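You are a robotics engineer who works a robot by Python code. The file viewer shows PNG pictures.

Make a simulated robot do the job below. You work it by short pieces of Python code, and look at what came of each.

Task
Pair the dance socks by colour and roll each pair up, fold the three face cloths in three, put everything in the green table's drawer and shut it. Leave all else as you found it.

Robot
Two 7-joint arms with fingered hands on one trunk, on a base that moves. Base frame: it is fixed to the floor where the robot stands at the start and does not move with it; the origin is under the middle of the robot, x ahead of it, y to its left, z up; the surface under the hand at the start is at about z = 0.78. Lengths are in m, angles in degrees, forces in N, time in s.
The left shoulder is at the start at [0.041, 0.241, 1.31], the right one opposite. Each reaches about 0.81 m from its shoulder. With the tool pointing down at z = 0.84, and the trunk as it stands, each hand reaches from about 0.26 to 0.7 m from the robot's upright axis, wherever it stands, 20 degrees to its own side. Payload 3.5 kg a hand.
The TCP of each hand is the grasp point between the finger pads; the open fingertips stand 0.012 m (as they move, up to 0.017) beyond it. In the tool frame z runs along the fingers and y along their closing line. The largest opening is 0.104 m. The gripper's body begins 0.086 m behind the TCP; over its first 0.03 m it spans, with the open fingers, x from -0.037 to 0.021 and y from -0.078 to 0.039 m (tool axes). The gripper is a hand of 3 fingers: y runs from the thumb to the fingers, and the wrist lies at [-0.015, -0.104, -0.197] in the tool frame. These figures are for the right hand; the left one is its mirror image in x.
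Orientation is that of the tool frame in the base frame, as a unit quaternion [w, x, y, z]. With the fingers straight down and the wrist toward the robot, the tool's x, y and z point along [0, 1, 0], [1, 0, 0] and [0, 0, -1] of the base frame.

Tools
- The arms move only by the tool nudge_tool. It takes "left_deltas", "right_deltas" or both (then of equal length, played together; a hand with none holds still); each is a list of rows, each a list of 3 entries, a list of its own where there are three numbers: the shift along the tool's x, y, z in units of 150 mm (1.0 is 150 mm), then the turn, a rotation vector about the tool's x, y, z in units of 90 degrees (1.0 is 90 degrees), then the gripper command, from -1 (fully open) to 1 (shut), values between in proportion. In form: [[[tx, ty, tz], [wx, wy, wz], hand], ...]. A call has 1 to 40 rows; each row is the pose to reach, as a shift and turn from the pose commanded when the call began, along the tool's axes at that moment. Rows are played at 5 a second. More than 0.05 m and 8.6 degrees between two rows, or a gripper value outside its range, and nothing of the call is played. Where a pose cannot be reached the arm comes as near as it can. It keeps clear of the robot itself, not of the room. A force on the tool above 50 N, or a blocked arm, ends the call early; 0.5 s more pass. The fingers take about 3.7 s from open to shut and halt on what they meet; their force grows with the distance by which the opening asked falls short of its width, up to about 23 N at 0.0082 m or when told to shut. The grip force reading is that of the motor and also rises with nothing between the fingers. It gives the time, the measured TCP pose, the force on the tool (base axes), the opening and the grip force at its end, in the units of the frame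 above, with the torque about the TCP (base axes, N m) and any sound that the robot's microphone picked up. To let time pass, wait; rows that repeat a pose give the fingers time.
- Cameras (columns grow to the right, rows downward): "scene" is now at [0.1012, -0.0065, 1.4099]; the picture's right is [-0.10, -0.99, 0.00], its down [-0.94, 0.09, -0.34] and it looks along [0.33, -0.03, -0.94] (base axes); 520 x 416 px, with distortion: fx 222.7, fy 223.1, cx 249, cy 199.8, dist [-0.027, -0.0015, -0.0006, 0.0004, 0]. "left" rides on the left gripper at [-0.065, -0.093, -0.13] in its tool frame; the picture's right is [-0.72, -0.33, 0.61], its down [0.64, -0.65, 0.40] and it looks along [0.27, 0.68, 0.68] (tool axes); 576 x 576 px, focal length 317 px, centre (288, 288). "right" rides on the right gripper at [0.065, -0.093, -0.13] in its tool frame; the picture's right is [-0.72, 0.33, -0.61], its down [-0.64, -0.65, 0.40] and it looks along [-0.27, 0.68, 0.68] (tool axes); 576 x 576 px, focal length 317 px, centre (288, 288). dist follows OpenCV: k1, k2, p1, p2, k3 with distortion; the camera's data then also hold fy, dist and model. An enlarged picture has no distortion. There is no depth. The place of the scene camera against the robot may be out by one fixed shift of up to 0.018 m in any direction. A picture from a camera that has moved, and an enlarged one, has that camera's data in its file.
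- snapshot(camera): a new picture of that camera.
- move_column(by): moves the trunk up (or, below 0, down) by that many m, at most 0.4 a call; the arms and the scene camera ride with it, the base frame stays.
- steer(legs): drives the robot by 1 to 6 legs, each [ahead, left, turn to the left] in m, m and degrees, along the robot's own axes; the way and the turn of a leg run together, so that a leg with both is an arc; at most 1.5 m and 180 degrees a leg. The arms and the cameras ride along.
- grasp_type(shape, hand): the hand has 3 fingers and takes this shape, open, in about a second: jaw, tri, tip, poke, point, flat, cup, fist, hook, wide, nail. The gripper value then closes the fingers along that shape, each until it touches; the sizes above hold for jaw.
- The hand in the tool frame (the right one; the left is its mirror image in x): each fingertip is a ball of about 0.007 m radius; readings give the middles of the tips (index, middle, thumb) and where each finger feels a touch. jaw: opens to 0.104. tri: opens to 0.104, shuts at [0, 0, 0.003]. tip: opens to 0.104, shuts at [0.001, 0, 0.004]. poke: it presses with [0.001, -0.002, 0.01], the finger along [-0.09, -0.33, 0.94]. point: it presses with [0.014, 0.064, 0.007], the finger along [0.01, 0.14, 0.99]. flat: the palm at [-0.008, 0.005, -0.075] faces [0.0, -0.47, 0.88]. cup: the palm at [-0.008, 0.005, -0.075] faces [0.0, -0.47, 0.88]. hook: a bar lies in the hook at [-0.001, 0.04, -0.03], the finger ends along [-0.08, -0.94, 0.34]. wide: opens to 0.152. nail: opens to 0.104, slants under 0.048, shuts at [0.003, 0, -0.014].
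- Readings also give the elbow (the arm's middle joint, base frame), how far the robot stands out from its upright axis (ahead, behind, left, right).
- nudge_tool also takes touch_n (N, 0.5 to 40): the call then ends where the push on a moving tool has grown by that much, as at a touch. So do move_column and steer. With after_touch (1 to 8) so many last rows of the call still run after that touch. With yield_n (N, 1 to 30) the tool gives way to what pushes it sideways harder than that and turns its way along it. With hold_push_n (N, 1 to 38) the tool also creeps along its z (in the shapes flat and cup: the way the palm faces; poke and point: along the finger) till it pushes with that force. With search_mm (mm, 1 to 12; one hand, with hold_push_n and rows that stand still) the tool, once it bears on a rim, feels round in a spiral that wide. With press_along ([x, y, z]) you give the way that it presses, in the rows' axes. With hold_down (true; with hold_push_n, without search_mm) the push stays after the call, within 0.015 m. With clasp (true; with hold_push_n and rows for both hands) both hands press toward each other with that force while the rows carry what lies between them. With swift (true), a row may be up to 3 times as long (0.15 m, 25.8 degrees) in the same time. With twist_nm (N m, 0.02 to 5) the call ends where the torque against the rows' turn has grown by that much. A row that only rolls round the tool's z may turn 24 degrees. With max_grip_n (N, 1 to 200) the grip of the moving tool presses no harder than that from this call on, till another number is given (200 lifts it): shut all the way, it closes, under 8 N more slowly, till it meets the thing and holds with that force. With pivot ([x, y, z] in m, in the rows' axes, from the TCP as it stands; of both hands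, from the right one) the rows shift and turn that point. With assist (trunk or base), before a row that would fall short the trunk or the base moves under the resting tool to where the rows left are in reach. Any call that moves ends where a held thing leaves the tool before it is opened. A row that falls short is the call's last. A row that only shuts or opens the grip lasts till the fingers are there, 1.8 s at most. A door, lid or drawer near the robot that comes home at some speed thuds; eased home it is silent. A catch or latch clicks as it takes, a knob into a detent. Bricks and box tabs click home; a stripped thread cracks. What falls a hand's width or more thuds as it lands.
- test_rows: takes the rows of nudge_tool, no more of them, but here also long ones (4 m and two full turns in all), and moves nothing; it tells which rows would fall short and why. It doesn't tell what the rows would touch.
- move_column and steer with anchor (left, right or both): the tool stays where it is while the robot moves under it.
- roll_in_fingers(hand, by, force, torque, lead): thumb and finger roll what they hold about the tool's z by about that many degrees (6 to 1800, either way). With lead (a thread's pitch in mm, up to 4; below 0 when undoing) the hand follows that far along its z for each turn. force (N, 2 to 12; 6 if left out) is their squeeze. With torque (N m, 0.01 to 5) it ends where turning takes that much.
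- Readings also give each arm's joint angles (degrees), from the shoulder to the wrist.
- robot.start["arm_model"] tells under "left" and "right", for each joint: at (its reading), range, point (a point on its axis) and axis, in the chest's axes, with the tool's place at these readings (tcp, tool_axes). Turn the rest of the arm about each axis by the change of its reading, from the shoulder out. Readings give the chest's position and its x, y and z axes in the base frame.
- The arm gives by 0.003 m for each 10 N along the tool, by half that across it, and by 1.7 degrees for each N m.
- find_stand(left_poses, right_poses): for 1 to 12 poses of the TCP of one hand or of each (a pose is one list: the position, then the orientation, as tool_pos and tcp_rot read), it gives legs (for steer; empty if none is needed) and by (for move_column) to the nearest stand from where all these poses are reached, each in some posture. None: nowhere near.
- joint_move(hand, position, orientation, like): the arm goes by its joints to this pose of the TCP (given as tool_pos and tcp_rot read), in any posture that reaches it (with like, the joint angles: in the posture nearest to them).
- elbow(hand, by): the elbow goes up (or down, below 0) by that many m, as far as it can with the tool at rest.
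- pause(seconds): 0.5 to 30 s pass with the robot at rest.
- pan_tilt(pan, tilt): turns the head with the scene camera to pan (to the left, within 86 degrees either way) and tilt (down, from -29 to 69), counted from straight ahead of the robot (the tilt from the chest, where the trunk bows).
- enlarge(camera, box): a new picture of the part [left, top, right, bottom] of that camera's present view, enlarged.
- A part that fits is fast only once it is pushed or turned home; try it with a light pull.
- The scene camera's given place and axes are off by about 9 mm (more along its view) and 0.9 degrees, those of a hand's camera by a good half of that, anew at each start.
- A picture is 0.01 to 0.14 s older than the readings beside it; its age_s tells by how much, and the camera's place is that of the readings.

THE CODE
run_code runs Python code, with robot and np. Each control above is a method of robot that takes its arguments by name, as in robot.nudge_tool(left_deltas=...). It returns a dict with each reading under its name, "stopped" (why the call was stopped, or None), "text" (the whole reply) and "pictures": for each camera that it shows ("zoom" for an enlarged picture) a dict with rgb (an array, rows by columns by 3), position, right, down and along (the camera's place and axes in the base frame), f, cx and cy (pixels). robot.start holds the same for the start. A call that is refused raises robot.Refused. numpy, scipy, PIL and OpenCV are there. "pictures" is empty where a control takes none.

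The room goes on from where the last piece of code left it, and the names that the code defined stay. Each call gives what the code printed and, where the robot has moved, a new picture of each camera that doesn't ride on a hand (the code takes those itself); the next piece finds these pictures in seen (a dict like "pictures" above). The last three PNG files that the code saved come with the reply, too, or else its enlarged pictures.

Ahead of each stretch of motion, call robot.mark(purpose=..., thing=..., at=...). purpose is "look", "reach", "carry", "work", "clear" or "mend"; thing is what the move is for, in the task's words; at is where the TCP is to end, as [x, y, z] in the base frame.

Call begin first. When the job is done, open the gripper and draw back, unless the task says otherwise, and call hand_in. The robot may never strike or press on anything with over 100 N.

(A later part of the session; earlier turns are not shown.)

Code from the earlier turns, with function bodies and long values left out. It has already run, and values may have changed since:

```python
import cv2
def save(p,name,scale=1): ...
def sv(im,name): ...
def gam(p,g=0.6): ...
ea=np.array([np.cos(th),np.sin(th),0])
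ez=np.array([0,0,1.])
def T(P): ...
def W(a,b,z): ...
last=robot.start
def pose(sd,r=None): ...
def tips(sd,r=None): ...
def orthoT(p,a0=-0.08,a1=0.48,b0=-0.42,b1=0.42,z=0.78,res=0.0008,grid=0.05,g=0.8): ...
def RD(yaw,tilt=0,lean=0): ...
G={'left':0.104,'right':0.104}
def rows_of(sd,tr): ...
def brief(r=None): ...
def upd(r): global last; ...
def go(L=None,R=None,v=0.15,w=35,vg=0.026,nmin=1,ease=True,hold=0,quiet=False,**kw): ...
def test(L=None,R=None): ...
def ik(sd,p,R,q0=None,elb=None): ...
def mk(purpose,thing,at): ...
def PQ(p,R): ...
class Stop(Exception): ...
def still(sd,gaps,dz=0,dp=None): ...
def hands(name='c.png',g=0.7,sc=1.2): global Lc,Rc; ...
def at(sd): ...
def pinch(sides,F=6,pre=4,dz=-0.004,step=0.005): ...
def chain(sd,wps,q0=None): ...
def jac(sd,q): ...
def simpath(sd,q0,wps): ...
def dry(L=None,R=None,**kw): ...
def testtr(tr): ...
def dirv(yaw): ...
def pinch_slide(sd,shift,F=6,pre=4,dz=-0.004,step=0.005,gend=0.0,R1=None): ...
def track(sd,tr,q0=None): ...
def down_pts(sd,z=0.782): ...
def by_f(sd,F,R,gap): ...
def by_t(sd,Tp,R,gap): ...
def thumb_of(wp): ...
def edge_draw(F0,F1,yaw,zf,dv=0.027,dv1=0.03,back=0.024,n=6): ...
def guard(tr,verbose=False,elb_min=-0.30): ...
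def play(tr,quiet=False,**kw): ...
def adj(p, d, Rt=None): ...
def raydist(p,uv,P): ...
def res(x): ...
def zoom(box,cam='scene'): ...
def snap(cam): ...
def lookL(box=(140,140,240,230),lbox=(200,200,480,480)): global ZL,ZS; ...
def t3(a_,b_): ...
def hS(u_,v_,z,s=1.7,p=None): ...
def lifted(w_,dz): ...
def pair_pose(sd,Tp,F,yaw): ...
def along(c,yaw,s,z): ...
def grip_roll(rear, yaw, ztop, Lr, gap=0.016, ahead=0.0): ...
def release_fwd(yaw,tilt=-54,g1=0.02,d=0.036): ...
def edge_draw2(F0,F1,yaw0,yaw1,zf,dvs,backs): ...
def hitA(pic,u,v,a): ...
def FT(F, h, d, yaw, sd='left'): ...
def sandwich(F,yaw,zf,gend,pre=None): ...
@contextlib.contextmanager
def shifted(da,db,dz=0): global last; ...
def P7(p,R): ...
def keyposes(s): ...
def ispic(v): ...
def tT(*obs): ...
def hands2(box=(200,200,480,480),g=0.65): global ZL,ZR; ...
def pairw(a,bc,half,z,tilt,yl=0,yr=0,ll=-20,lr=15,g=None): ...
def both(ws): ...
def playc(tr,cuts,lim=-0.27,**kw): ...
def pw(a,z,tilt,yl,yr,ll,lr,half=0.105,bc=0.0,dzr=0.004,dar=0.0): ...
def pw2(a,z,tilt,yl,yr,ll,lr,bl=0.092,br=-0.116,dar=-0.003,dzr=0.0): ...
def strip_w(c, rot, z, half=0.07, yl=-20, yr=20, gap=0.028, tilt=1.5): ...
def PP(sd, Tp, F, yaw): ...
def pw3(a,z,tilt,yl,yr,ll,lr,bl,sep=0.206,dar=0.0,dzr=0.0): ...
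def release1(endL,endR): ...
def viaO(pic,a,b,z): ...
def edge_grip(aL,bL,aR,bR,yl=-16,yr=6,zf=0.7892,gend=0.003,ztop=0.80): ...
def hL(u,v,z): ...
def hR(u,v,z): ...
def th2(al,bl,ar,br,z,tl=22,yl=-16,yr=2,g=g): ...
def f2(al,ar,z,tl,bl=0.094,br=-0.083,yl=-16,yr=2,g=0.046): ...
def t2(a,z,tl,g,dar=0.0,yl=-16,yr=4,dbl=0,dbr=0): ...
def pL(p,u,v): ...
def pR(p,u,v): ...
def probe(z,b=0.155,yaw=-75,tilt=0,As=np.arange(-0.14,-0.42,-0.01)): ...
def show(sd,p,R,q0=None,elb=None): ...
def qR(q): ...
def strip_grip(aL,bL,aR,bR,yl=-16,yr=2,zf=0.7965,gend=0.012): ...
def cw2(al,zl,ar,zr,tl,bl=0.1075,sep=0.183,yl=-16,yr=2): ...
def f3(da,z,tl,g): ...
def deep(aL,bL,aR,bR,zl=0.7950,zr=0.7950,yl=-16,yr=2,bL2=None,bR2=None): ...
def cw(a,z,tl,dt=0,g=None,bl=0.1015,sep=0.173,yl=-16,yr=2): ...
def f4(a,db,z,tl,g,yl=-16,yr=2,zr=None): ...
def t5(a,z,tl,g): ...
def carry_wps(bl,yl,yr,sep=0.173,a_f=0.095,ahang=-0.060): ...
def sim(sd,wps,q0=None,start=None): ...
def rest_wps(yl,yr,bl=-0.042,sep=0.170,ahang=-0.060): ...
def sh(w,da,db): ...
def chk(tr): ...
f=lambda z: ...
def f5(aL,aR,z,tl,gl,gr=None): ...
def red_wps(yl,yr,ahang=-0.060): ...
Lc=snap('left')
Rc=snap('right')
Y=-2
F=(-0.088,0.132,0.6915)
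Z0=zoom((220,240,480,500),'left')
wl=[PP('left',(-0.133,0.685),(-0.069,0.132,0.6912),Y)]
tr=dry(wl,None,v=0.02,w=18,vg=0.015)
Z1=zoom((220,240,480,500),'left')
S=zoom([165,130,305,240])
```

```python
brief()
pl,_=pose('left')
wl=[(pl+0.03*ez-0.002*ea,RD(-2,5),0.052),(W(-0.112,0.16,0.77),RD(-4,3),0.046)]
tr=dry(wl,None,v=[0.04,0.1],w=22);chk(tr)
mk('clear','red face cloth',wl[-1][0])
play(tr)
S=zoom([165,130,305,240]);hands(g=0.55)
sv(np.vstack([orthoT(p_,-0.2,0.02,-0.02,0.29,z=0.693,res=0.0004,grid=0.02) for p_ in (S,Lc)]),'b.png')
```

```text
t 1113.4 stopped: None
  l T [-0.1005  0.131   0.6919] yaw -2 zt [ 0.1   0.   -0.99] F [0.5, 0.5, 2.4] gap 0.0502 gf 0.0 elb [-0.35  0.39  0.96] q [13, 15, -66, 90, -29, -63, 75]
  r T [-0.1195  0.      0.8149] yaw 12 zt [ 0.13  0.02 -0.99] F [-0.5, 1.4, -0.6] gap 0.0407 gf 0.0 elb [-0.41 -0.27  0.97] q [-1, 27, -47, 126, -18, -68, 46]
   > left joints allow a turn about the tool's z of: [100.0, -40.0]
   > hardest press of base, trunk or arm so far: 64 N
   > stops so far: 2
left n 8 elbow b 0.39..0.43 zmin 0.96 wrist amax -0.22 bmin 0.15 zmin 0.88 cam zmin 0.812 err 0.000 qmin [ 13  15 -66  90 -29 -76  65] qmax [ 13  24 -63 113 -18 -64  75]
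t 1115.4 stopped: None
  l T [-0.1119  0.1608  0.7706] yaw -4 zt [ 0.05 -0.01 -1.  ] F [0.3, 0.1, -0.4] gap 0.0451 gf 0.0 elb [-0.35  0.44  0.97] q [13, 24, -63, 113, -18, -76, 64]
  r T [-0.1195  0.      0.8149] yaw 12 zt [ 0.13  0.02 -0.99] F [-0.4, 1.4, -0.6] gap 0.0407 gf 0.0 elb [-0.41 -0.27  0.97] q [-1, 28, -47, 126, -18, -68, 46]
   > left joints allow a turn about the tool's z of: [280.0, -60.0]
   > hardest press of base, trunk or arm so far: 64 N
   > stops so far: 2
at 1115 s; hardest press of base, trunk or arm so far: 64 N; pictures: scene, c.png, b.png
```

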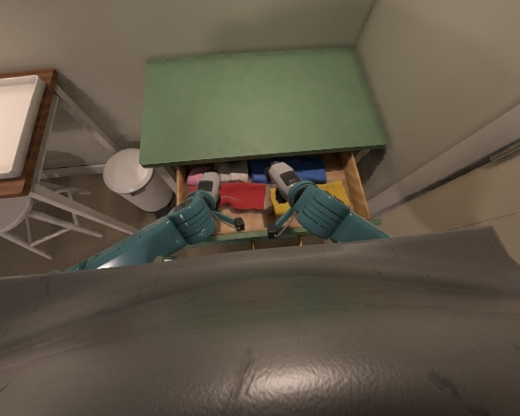

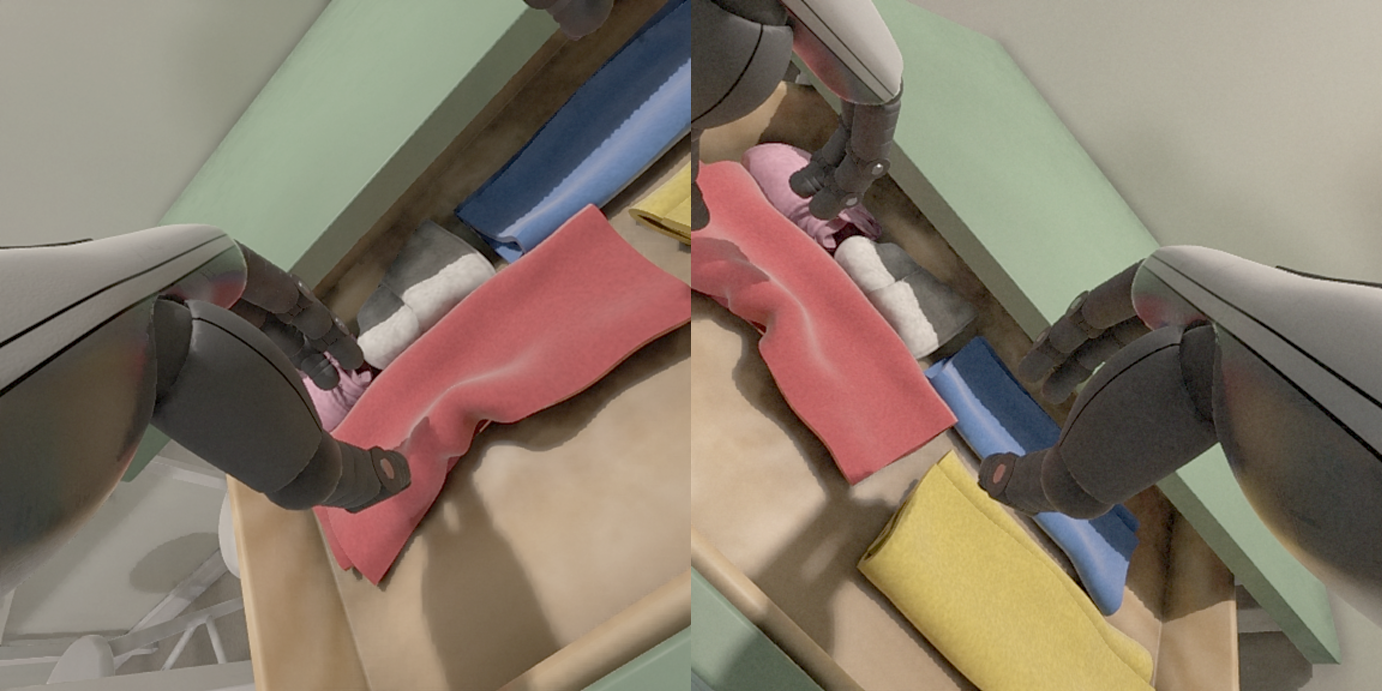

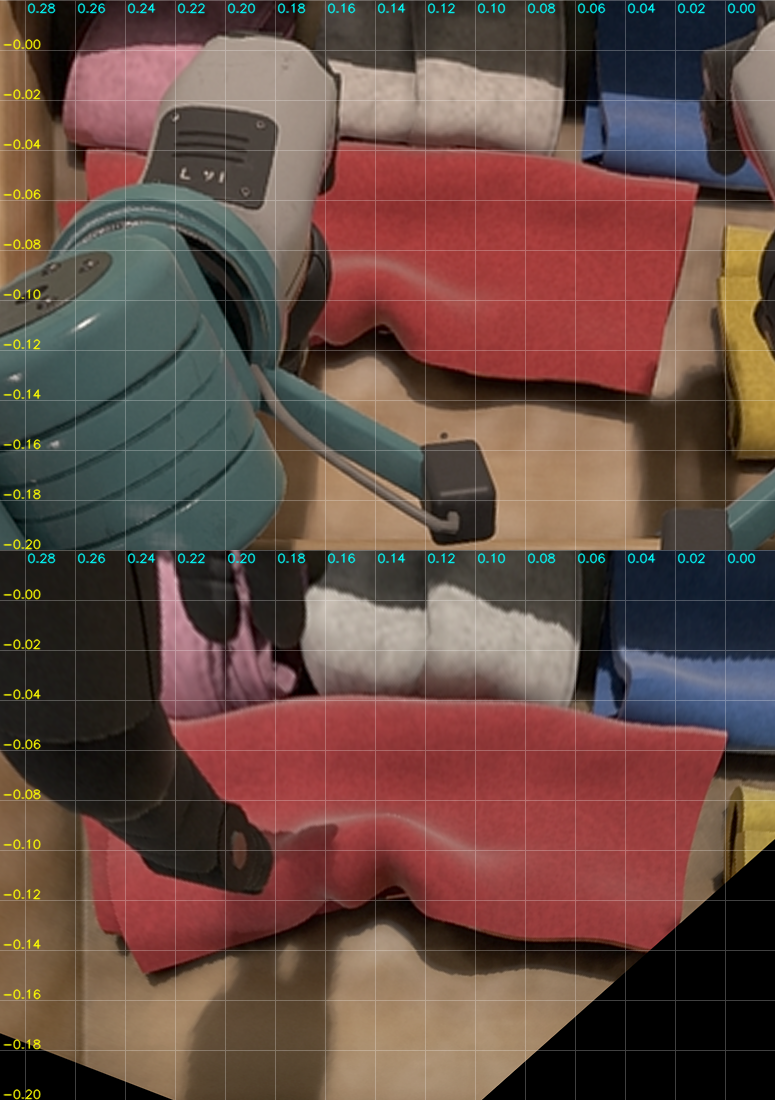

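```python
Z1=zoom((340,290,460,410),'left');Z2=zoom((0,200,120,320),'right');Z3=zoom((208,182,248,222))
f=lambda z: cv2.resize(np.asarray(gam(z,0.5)['rgb']),(int(600*z['rgb'].shape[1]/z['rgb'].shape[0]),600),interpolation=cv2.INTER_CUBIC)
sv(np.hstack([f(Z1),f(Z2),f(Z3)]),'a.png')
tT(pL(Lc,478,421),pR(Rc,760,325));tT(pL(Lc,455,388),pR(Rc,775,278));tT(pL(Lc,378,585),viaO(S,-0.143,0.238,0.693))
```

```text
[-0.1198  0.1317  0.7029] [0.0005 0.0005]
[-0.1359  0.123   0.7678] [0.0007 0.0007]
[-0.1406  0.2424  0.6741] [0.003 0.003]
at 1115 s; hardest press of base, trunk or arm so far: 64 N; pictures: a.png
```

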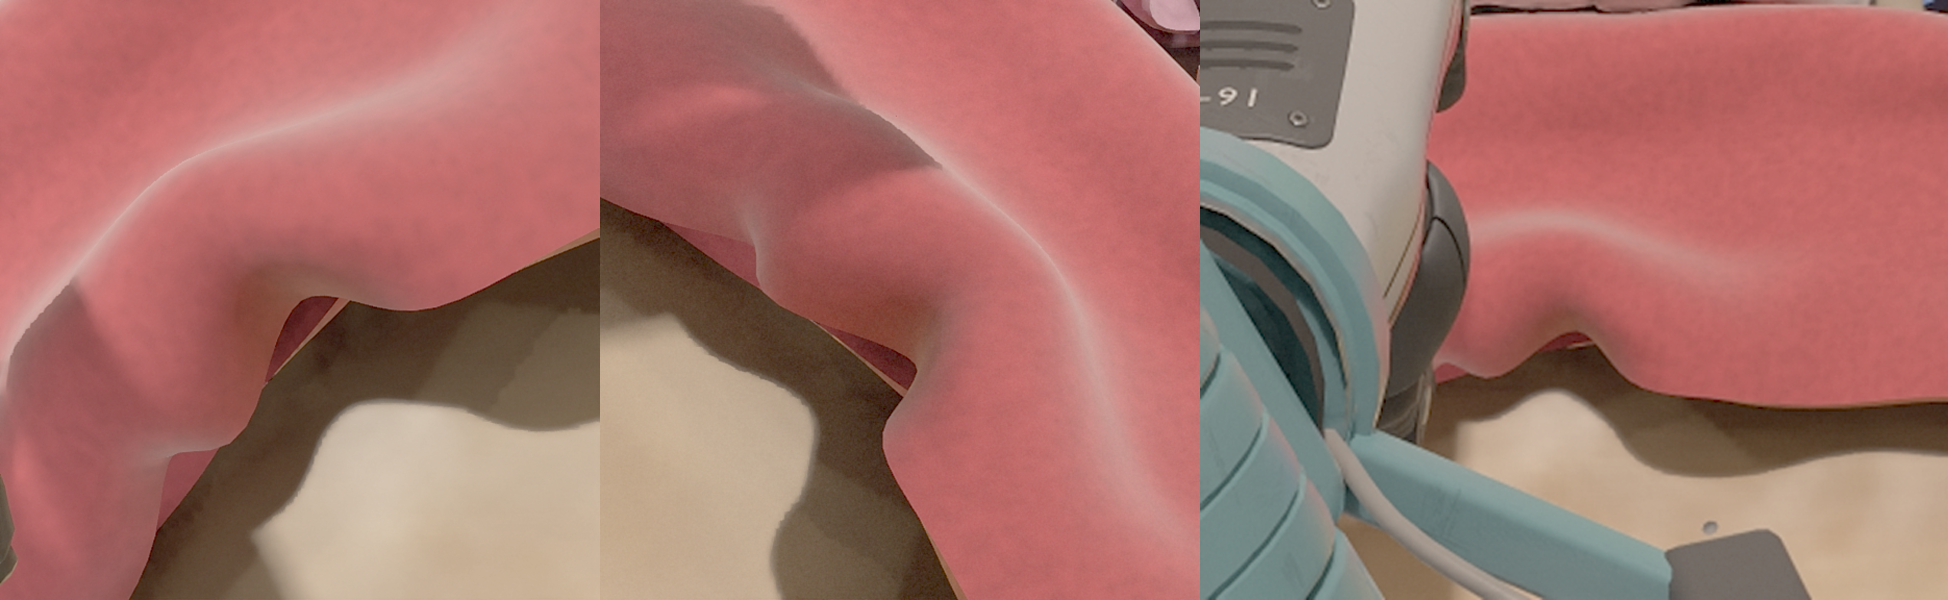

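```python
Y=-2;bb=0.142
wl=[PP('left',(-0.134,0.732),(-0.066,bb,0.728),Y),PP('left',(-0.132,0.703),(-0.066,bb,0.691),Y),PP('left',(-0.100,0.701),(-0.066,bb,0.691),Y)]
for w_ in wl: print(T(w_[0]).round(3),round(w_[2],3))
tr=dry(wl,None,v=[0.08,0.04,0.03],w=20,vg=0.02);tr['left']+=[tr['left'][-1]];chk(tr)
mk('mend','red face cloth',PP('left',(-0.133,0.684),(-0.083,bb,0.692),Y)[0])
play(tr,touch_n=8)
print([T(t).round(4) for t in tips('left')])
Z1=zoom((220,240,480,500),'left');Z2=zoom((0,160,180,340),'right')
sv(np.hstack([cv2.resize(np.asarray(gam(z,0.5)['rgb']),None,fx=1.3,fy=1.3) for z in (Z1,Z2)]),'a.png')
```

```text
[-0.1    0.141  0.734] 0.053
[-0.098  0.141  0.701] 0.052
[-0.082  0.141  0.699] 0.02
left n 16 elbow b 0.38..0.43 zmin 0.96 wrist amax -0.13 bmin 0.16 zmin 0.91 cam zmin 0.845 err 0.000 qmin [ 14  12 -63  86 -17 -75  56] qmax [ 23  23 -58 111   4 -71  64]
t 1121.0 stopped: None
  l T [-0.0813  0.1403  0.6992] yaw -2 zt [-0.28  0.01 -0.96] F [1.0, -0.1, 2.1] gap 0.0191 gf 4.3 elb [-0.29  0.37  0.97] q [23, 12, -58, 85, 4, -73, 56]
  r T [-0.1195  0.      0.815 ] yaw 12 zt [ 0.13  0.02 -0.99] F [-0.6, 1.2, -0.2] gap 0.0407 gf 0.1 elb [-0.41 -0.27  0.97] q [-1, 27, -47, 126, -18, -68, 46]
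   > left joints allow a turn about the tool's z of: [110.0, -50.0]
   > hardest press of base, trunk or arm so far: 64 N
   > stops so far: 2
[array([-0.0709,  0.1338,  0.6941]), array([-0.0667,  0.1515,  0.6931]), array([-0.0902,  0.1394,  0.7005])]
at 1121 s; hardest press of base, trunk or arm so far: 64 N; pictures: scene, a.png
```

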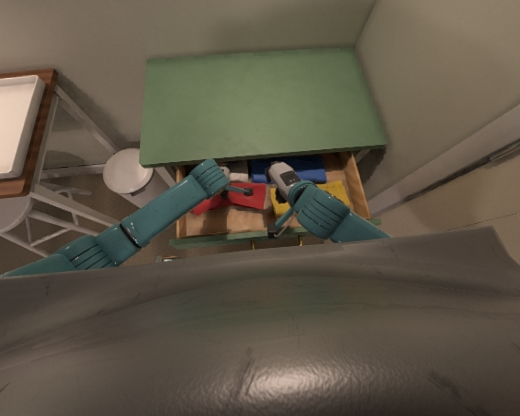

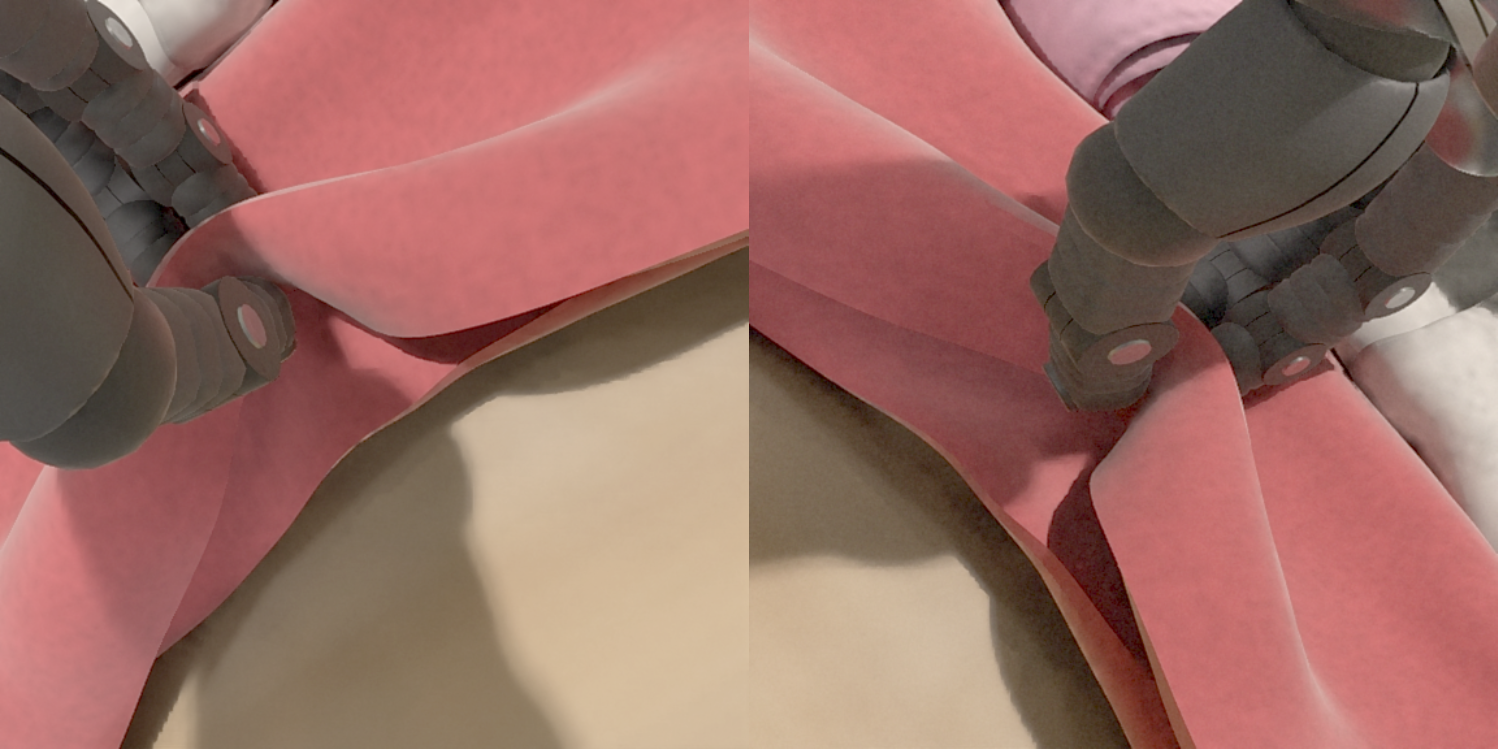

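```python
wl=[PP('left',(-0.101,0.6835),(-0.066,bb,0.6935),Y)]
print(T(wl[0][0]),wl[0][2])
tr=dry(wl,None,v=0.03,w=20,vg=0.02);tr['left']+=[tr['left'][-1]];chk(tr)
play(tr)
print([T(t).round(4) for t in tips('left')])
print([l for l in last['text'].split('\n') if 'touch' in l or 'feel' in l])
Z1=zoom((220,240,480,500),'left');Z2=zoom((0,160,180,340),'right')
sv(np.hstack([cv2.resize(np.asarray(gam(z,0.5)['rgb']),None,fx=1.3,fy=1.3) for z in (Z1,Z2)]),'a.png')
```

```text
[-0.08424873  0.14063604  0.6921539 ] 0.02112106311839102
left n 10 elbow b 0.38..0.39 zmin 0.95 wrist amax -0.13 bmin 0.16 zmin 0.85 cam zmin 0.792 err 0.000 qmin [ 10  12 -65  86 -44 -72  57] qmax [ 22  16 -59  90   2 -58  85]
t 1124.3 stopped: None
  l T [-0.085   0.1396  0.6945] yaw -2 zt [ 0.27 -0.02 -0.96] F [-0.7, 2.2, 8.7] gap 0.0195 gf 0.1 elb [-0.36  0.39  0.95] q [10, 16, -65, 87, -44, -57, 84]
  r T [-1.198e-01  1.000e-04  8.150e-01] yaw 12 zt [ 0.13  0.02 -0.99] F [-0.5, 1.2, -0.2] gap 0.0407 gf 0.1 elb [-0.41 -0.27  0.97] q [-1, 27, -47, 126, -18, -68, 46]
   > left joints allow a turn about the tool's z of: [110.0, -40.0]
   > hardest press of base, trunk or arm so far: 64 N
   > stops so far: 2
[array([-0.0663,  0.1329,  0.6955]), array([-0.0662,  0.1501,  0.6956]), array([-0.1016,  0.1412,  0.6869])]
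[]
at 1124 s; hardest press of base, trunk or arm so far: 64 N; pictures: scene, a.png
```

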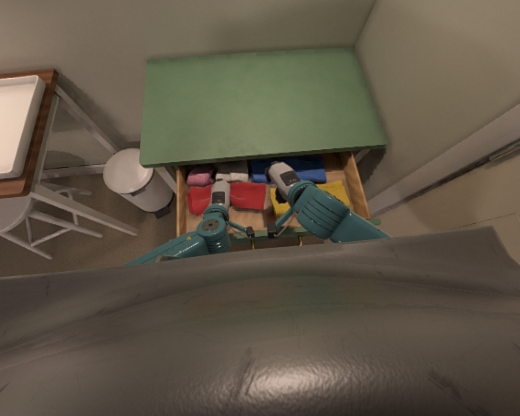

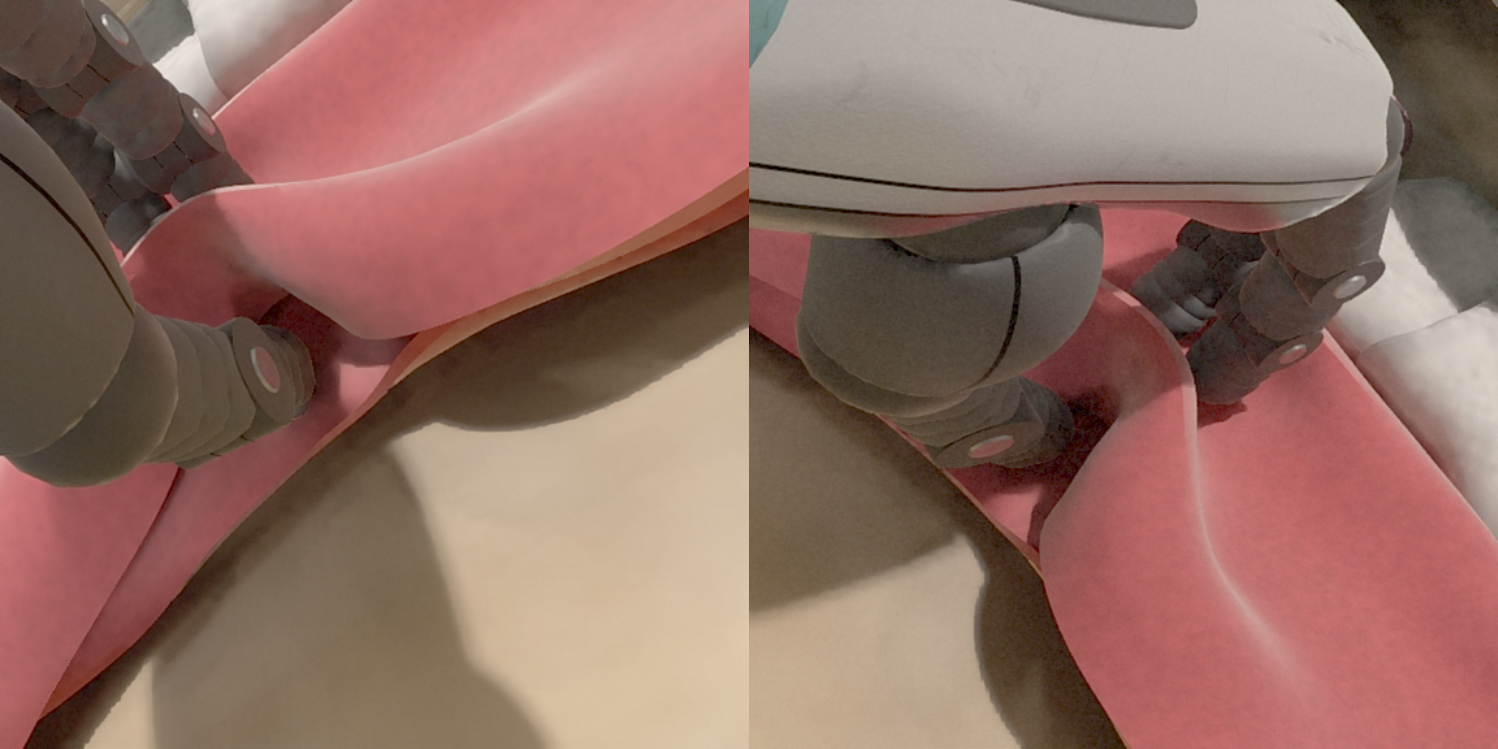

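```python
wl=[PP('left',(-0.105,0.685),(-0.067,bb,0.6925),Y),PP('left',(-0.131,0.685),(-0.079,bb,0.6925),Y)]
tr=dry(wl,None,v=0.02,w=15,vg=0.012);tr['left']+=[tr['left'][-1]];chk(tr)
play(tr)
print([T(t).round(4) for t in tips('left')])
S=zoom([165,130,305,240]);hands(g=0.55)
sv(np.vstack([orthoT(p_,-0.2,0.02,-0.02,0.29,z=0.693,res=0.0004,grid=0.02) for p_ in (S,Lc)]),'b.png')
```

```text
left n 9 elbow b 0.39..0.40 zmin 0.95 wrist amax -0.23 bmin 0.16 zmin 0.86 cam zmin 0.795 err 0.000 qmin [ 10  15 -65  87 -42 -61  77] qmax [ 11  16 -64  91 -33 -58  83]
t 1126.8 stopped: None
  l T [-0.1058  0.1422  0.6929] yaw -2 zt [ 0.14 -0.01 -0.99] F [-0.1, 0.7, 3.1] gap 0.0334 gf 3.5 elb [-0.36  0.4   0.96] q [10, 17, -65, 92, -33, -62, 77]
  r T [-0.1195  0.      0.8149] yaw 12 zt [ 0.13  0.02 -0.99] F [-0.5, 1.2, -0.3] gap 0.0407 gf 0.1 elb [-0.41 -0.27  0.97] q [-1, 27, -47, 126, -18, -68, 46]
   > left joints allow a turn about the tool's z of: [100.0, -40.0]
   > hardest press of base, trunk or arm so far: 64 N
   > stops so far: 2
[array([-0.0873,  0.1365,  0.6932]), array([-0.0831,  0.1528,  0.6933]), array([-0.126 ,  0.1426,  0.6884])]
at 1127 s; hardest press of base, trunk or arm so far: 64 N; pictures: scene, c.png, b.png
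```

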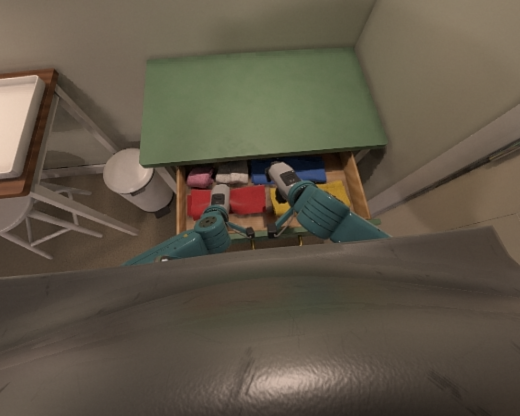

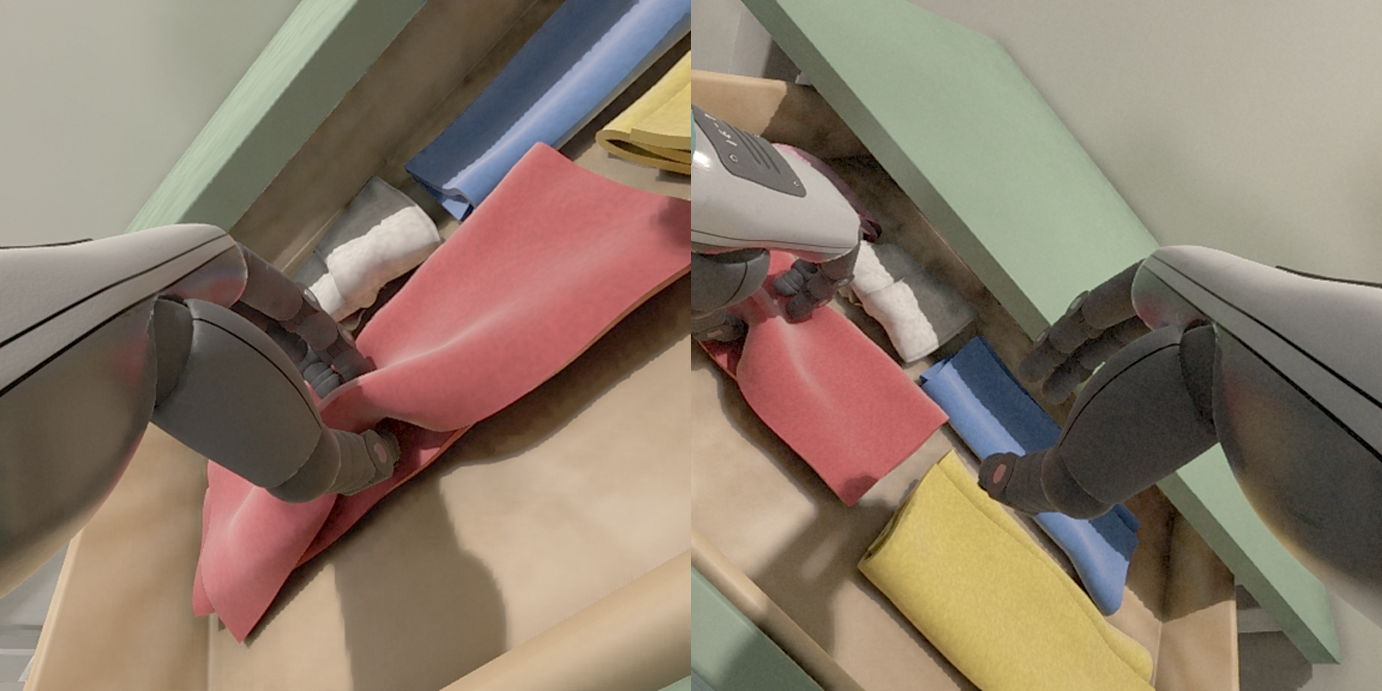

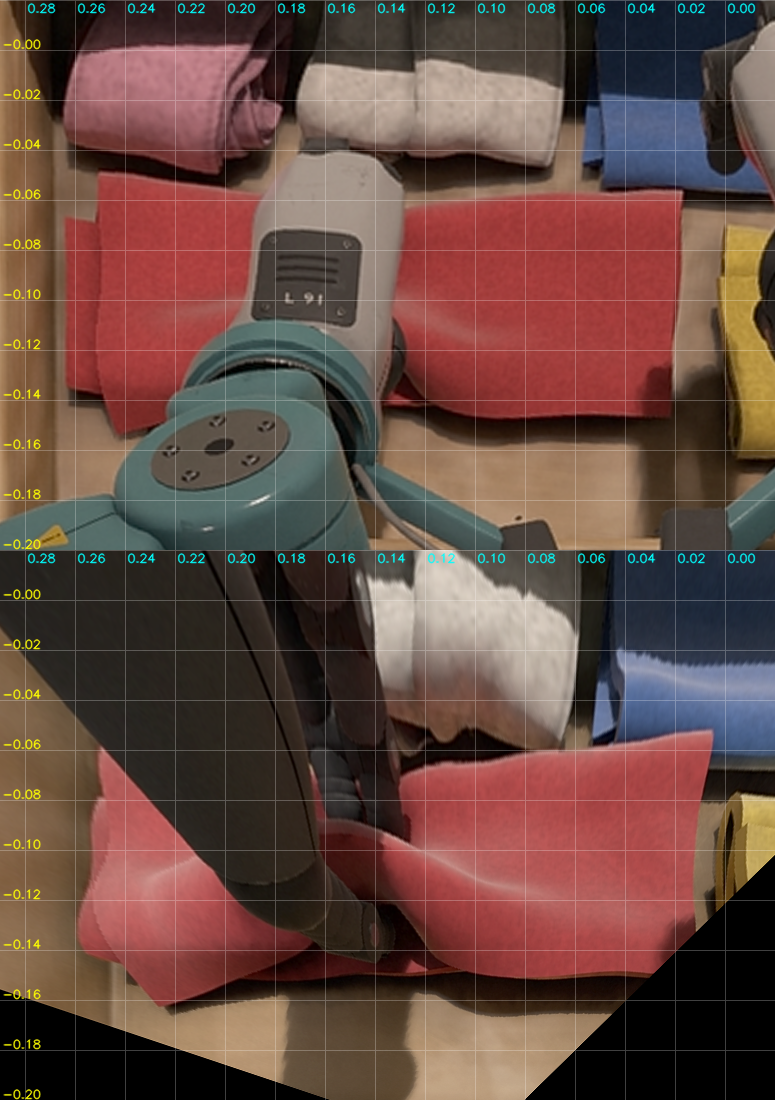

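```python
wl=[PP('left',(-0.129,0.683),(-0.080,bb,0.6925),Y),PP('left',(-0.130,0.683),(-0.060,bb,0.6925),Y)]
tr=dry(wl,None,v=0.02,w=15,vg=0.012);tr['left']+=[tr['left'][-1]]*2;chk(tr)
play(tr)
print([T(t).round(4) for t in tips('left')])
S=zoom([165,130,305,240]);hands(g=0.55)
sv(np.vstack([orthoT(p_,-0.2,0.02,-0.02,0.29,z=0.693,res=0.0004,grid=0.02) for p_ in (S,Lc)]),'b.png')
```

```text
left n 11 elbow b 0.39..0.40 zmin 0.95 wrist amax -0.22 bmin 0.16 zmin 0.87 cam zmin 0.802 err 0.000 qmin [  9  16 -65  90 -38 -61  76] qmax [ 12  16 -64  91 -31 -60  80]
t 1129.9 stopped: None
  l T [-0.0955  0.1403  0.6941] yaw -2 zt [ 0.13 -0.   -0.99] F [-1.5, 0.8, 7.3] gap 0.0462 gf 1.9 elb [-0.36  0.39  0.96] q [11, 16, -64, 91, -31, -61, 76]
  r T [-1.198e-01  1.000e-04  8.151e-01] yaw 12 zt [ 0.13  0.02 -0.99] F [-0.5, 1.3, -0.2] gap 0.0407 gf 0.0 elb [-0.41 -0.27  0.97] q [-1, 27, -47, 126, -18, -68, 46]
   > left_mean force: [-0.27, 0.77, 7.14]
   > right_mean force: [-0.46, 1.25, -0.29]
   > left joints allow a turn about the tool's z of: [100.0, -40.0]
   > hardest press of base, trunk or arm so far: 64 N
   > stops so far: 2
[array([-0.0682,  0.1334,  0.6945]), array([-0.0663,  0.15  ,  0.6933]), array([-0.1257,  0.1413,  0.6863])]
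at 1130 s; hardest press of base, trunk or arm so far: 64 N; pictures: scene, c.png, b.png
```

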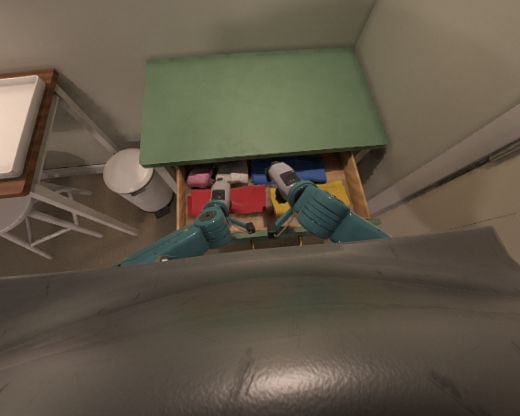

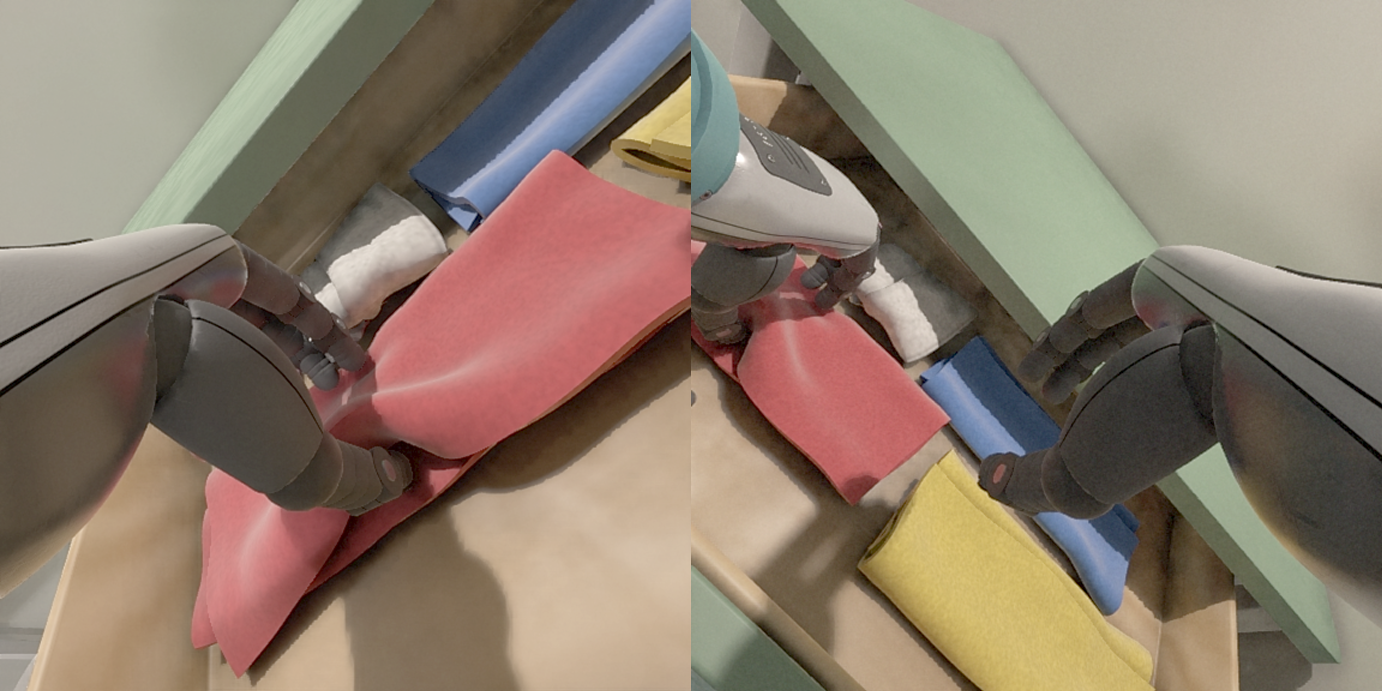

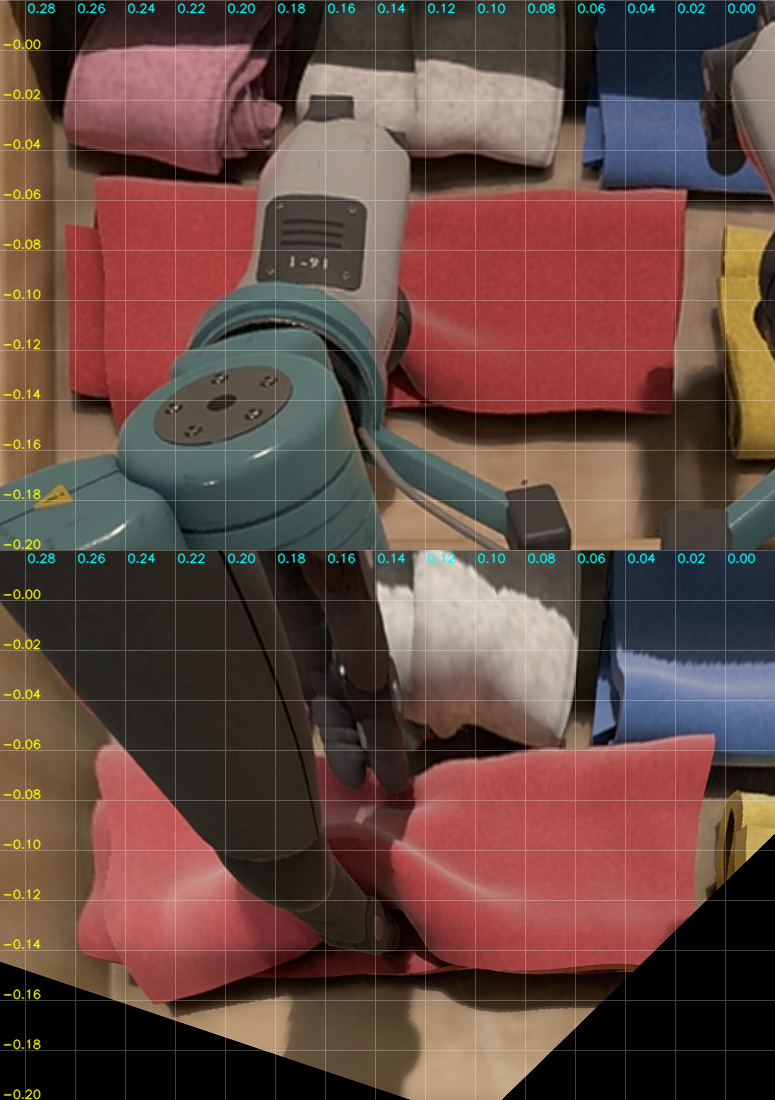

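```python
bb=0.150
wl=[PP('left',(-0.130,0.700),(-0.066,0.146,0.704),Y),PP('left',(-0.124,0.7025),(-0.072,bb,0.7025),Y),(W(-0.099,bb,0.7062),RD(Y,0),0.006),(W(-0.099,bb,0.7062),RD(Y,0),0.0)]
tr=dry(wl,None,v=0.035,w=18,vg=0.024);tr['left']+=[tr['left'][-1]]*2;chk(tr)
mk('mend','red face cloth',W(-0.078,bb,0.705))
play(tr,max_grip_n=8)
print([T(t).round(4) for t in tips('left')])
go(L=[(W(-0.096,bb,0.722),RD(Y,0),None),(W(-0.090,bb,0.733),RD(Y,2),None)],v=0.035)
S=zoom([165,130,305,240]);hands(g=0.55)
sv(np.vstack([orthoT(p_,-0.2,0.02,-0.02,0.29,z=0.693,res=0.0004,grid=0.02) for p_ in (S,Lc)]),'b.png')
```

```text
left n 14 elbow b 0.39..0.40 zmin 0.96 wrist amax -0.20 bmin 0.16 zmin 0.88 cam zmin 0.814 err 0.000 qmin [ 12  16 -64  91 -30 -67  67] qmax [ 14  18 -62  96 -18 -62  75]
t 1135.9 stopped: None
  l T [-0.0991  0.1506  0.7059] yaw -2 zt [ 0.01 -0.   -1.  ] F [0.5, -0.2, 0.2] gap 0.0067 gf 8.1 elb [-0.34  0.41  0.96] q [14, 18, -63, 96, -19, -67, 68]
  r T [-0.1194  0.      0.8149] yaw 12 zt [ 0.13  0.02 -0.99] F [-0.4, 1.4, -0.3] gap 0.0407 gf 0.0 elb [-0.41 -0.27  0.97] q [-1, 27, -47, 126, -18, -68, 46]
   > left_mean force: [0.2, -0.29, 0.1]
   > right_mean force: [-0.5, 1.39, -0.45]
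   > left joints allow a turn about the tool's z of: [80.0, -50.0]
   > hardest press of base, trunk or arm so far: 64 N
   > stops so far: 2
[array([-0.0911,  0.1443,  0.702 ]), array([-0.0898,  0.1618,  0.7027]), array([-0.1088,  0.1499,  0.7032])]
t 1137.4 stopped: None
  l T [-0.0897  0.1504  0.7337] yaw -2 zt [ 0.03  0.   -1.  ] F [-0.1, 0.5, 0.4] gap 0.0053 gf 7.8 elb [-0.34  0.41  0.96] q [15, 19, -62, 101, -18, -71, 66]
  r T [-0.1194  0.      0.8149] yaw 12 zt [ 0.13  0.02 -0.99] F [-0.6, 1.3, -0.3] gap 0.0407 gf 0.1 elb [-0.41 -0.27  0.97] q [-1, 27, -47, 126, -18, -68, 46]
   > left joints allow a turn about the tool's z of: [80.0, -50.0]
   > hardest press of base, trunk or arm so far: 64 N
   > stops so far: 2
at 1137 s; hardest press of base, trunk or arm so far: 64 N; pictures: scene, c.png, b.png
```

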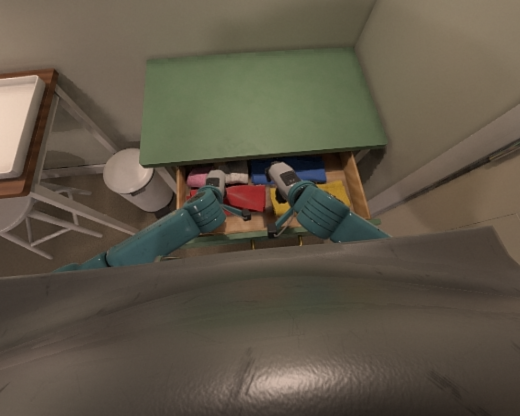

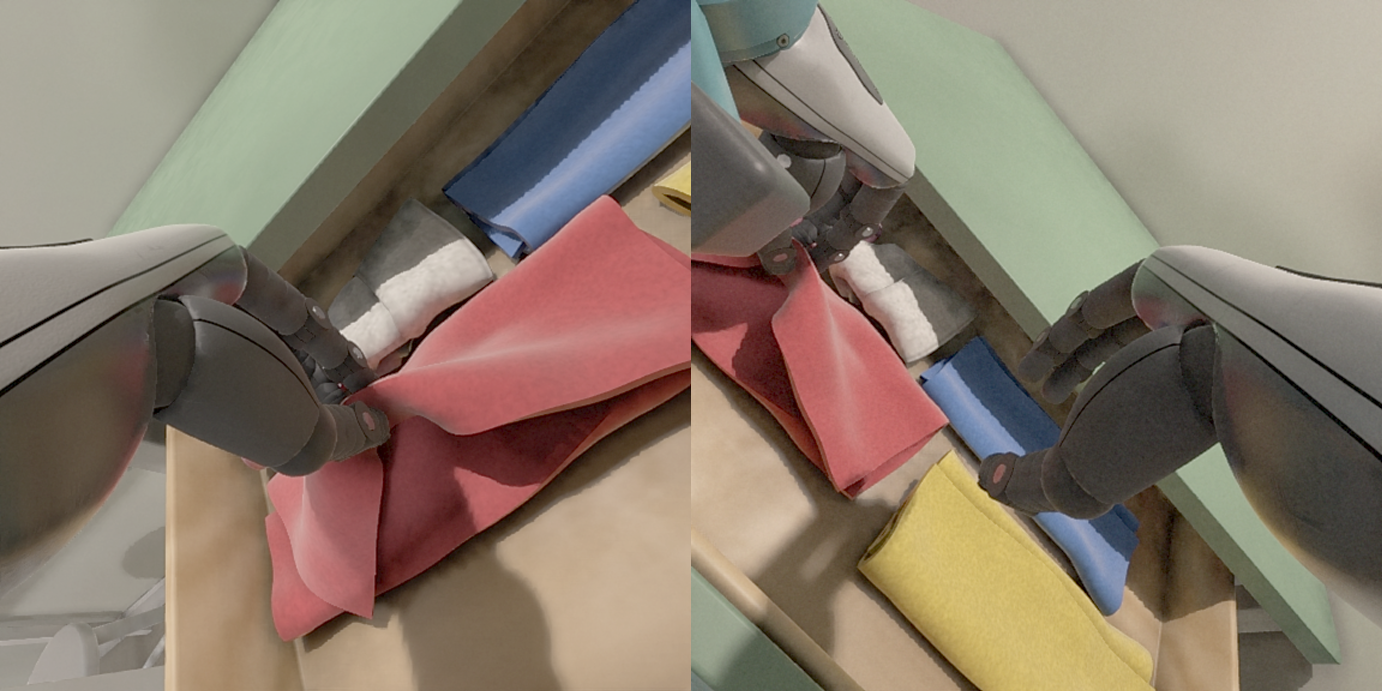

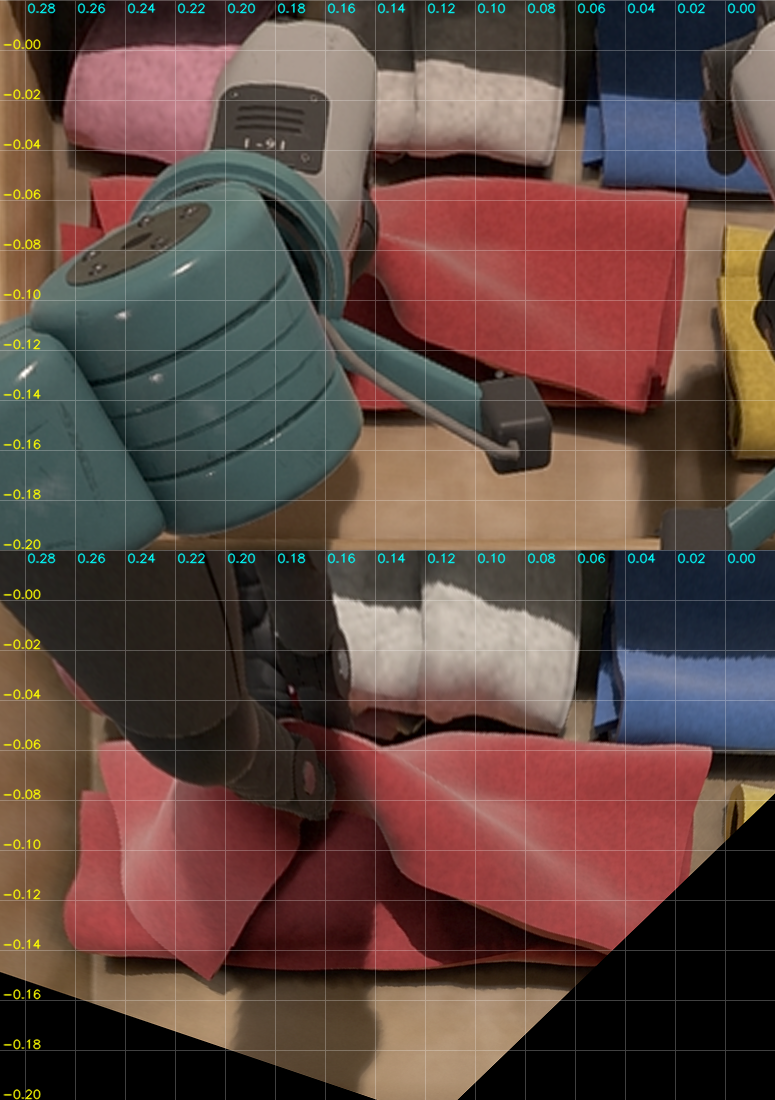

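```python
Z1=zoom((240,290,420,470),'left');Z2=zoom((20,170,170,320),'right')
sv(np.hstack([cv2.resize(np.asarray(gam(z,0.45)['rgb']),None,fx=1.4,fy=1.4) for z in (Z1,Z2)]),'a.png')
tT(pL(Lc,462,434),pR(Rc,772,318));tT(pL(Lc,372,617),viaO(Lc,-0.151,0.207,0.693)) if False else None
for z in(0.678,0.685,0.693): print(z,hL(372,617,z),hL(283,640,z))
```

```text
[-0.1343  0.1172  0.7418] [0.0001 0.0001]
0.678 [-0.148  0.216  0.678] [-0.134  0.275  0.678]
0.685 [-0.15   0.211  0.685] [-0.136  0.268  0.685]
0.693 [-0.152  0.206  0.693] [-0.139  0.26   0.693]
at 1137 s; hardest press of base, trunk or arm so far: 64 N; pictures: a.png
```

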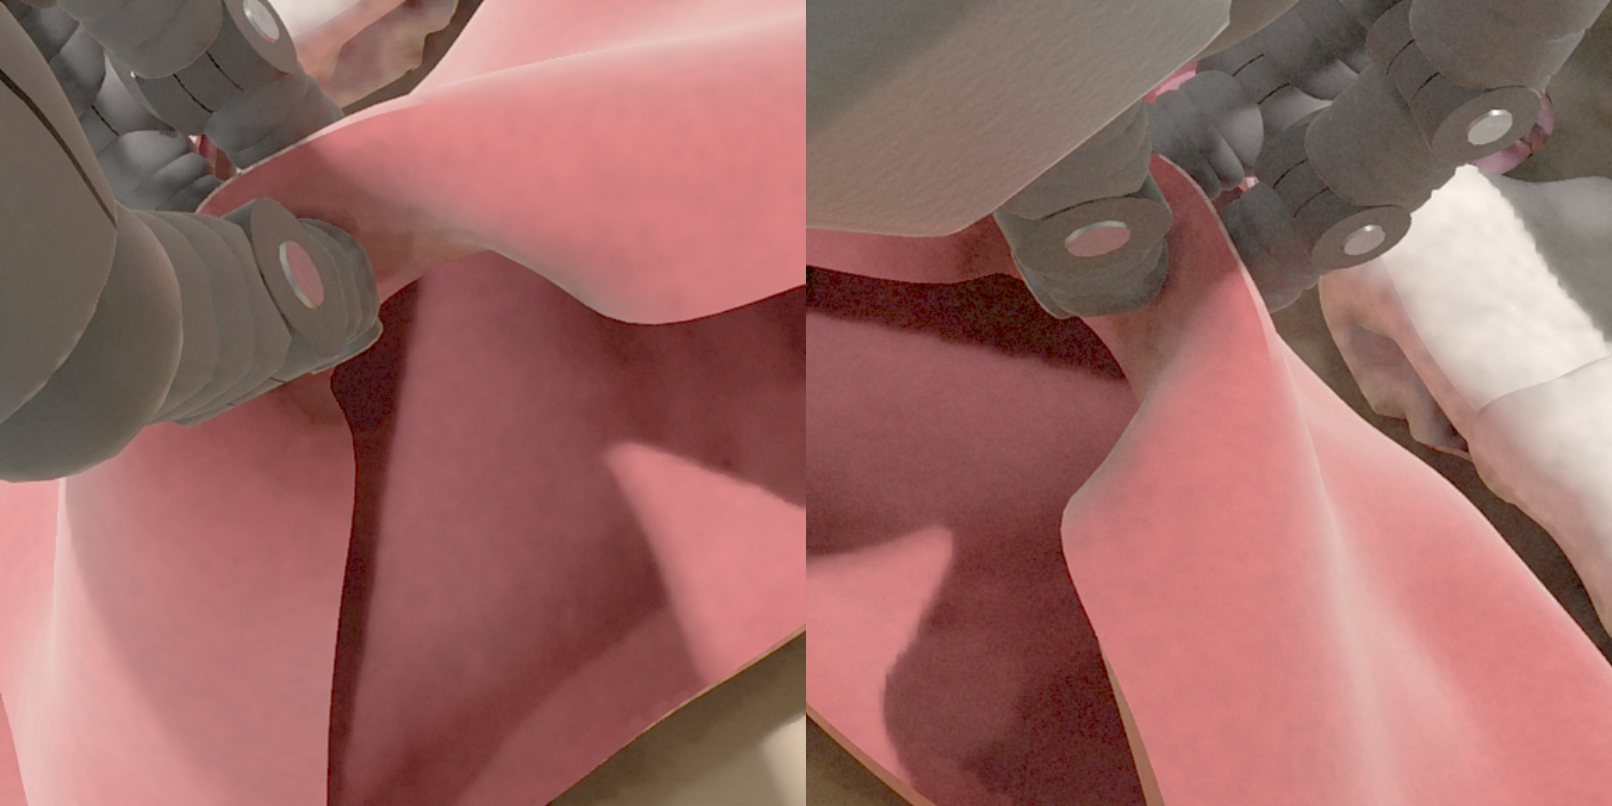

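```python
G['left']=0.005
wl=[by_f('left',W(-0.085,0.152,0.726),RD(Y,-6),0.010),by_f('left',W(-0.084,0.152,0.722),RD(Y,-14),0.030),by_f('left',W(-0.080,0.152,0.722),RD(Y,-12),0.052)]
for w_ in wl: print(T(w_[0]).round(3))
tr=dry(wl,None,v=0.035,w=18,vg=0.026);tr['left']+=[tr['left'][-1]];chk(tr)
mk('clear','red face cloth',wl[-1][0])
play(tr)
print([T(t).round(4) for t in tips('left')])
S=zoom([165,130,305,240]);hands(g=0.55)
sv(np.vstack([orthoT(p_,-0.2,0.02,-0.02,0.29,z=0.693,res=0.0004,grid=0.02) for p_ in (S,Lc)]),'b.png')
```

```text
[-0.097  0.15   0.731]
[-0.105  0.151  0.731]
[-0.112  0.151  0.733]
left n 12 elbow b 0.40..0.41 zmin 0.96 wrist amax -0.16 bmin 0.17 zmin 0.93 cam zmin 0.863 err 0.000 qmin [ 15  17 -62  99 -16 -79  57] qmax [ 19  19 -58 101   1 -71  65]
t 1140.2 stopped: None
  l T [-0.1121  0.151   0.7316] yaw -2 zt [-0.21  0.01 -0.98] F [0.7, -0.4, 0.6] gap 0.0504 gf 0.0 elb [-0.33  0.4   0.96] q [17, 17, -59, 101, -2, -78, 58]
  r T [-0.1194  0.      0.8149] yaw 12 zt [ 0.13  0.02 -0.99] F [-0.5, 1.4, -0.4] gap 0.0407 gf 0.0 elb [-0.41 -0.27  0.97] q [-1, 27, -47, 126, -18, -68, 46]
   > left joints allow a turn about the tool's z of: [170.0, -50.0]
   > hardest press of base, trunk or arm so far: 64 N
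   > stops so far: 2
[array([-0.0808,  0.144 ,  0.7212]), array([-0.0803,  0.161 ,  0.7204]), array([-0.1465,  0.1534,  0.7361])]
at 1140 s; hardest press of base, trunk or arm so far: 64 N; pictures: scene, c.png, b.png
```

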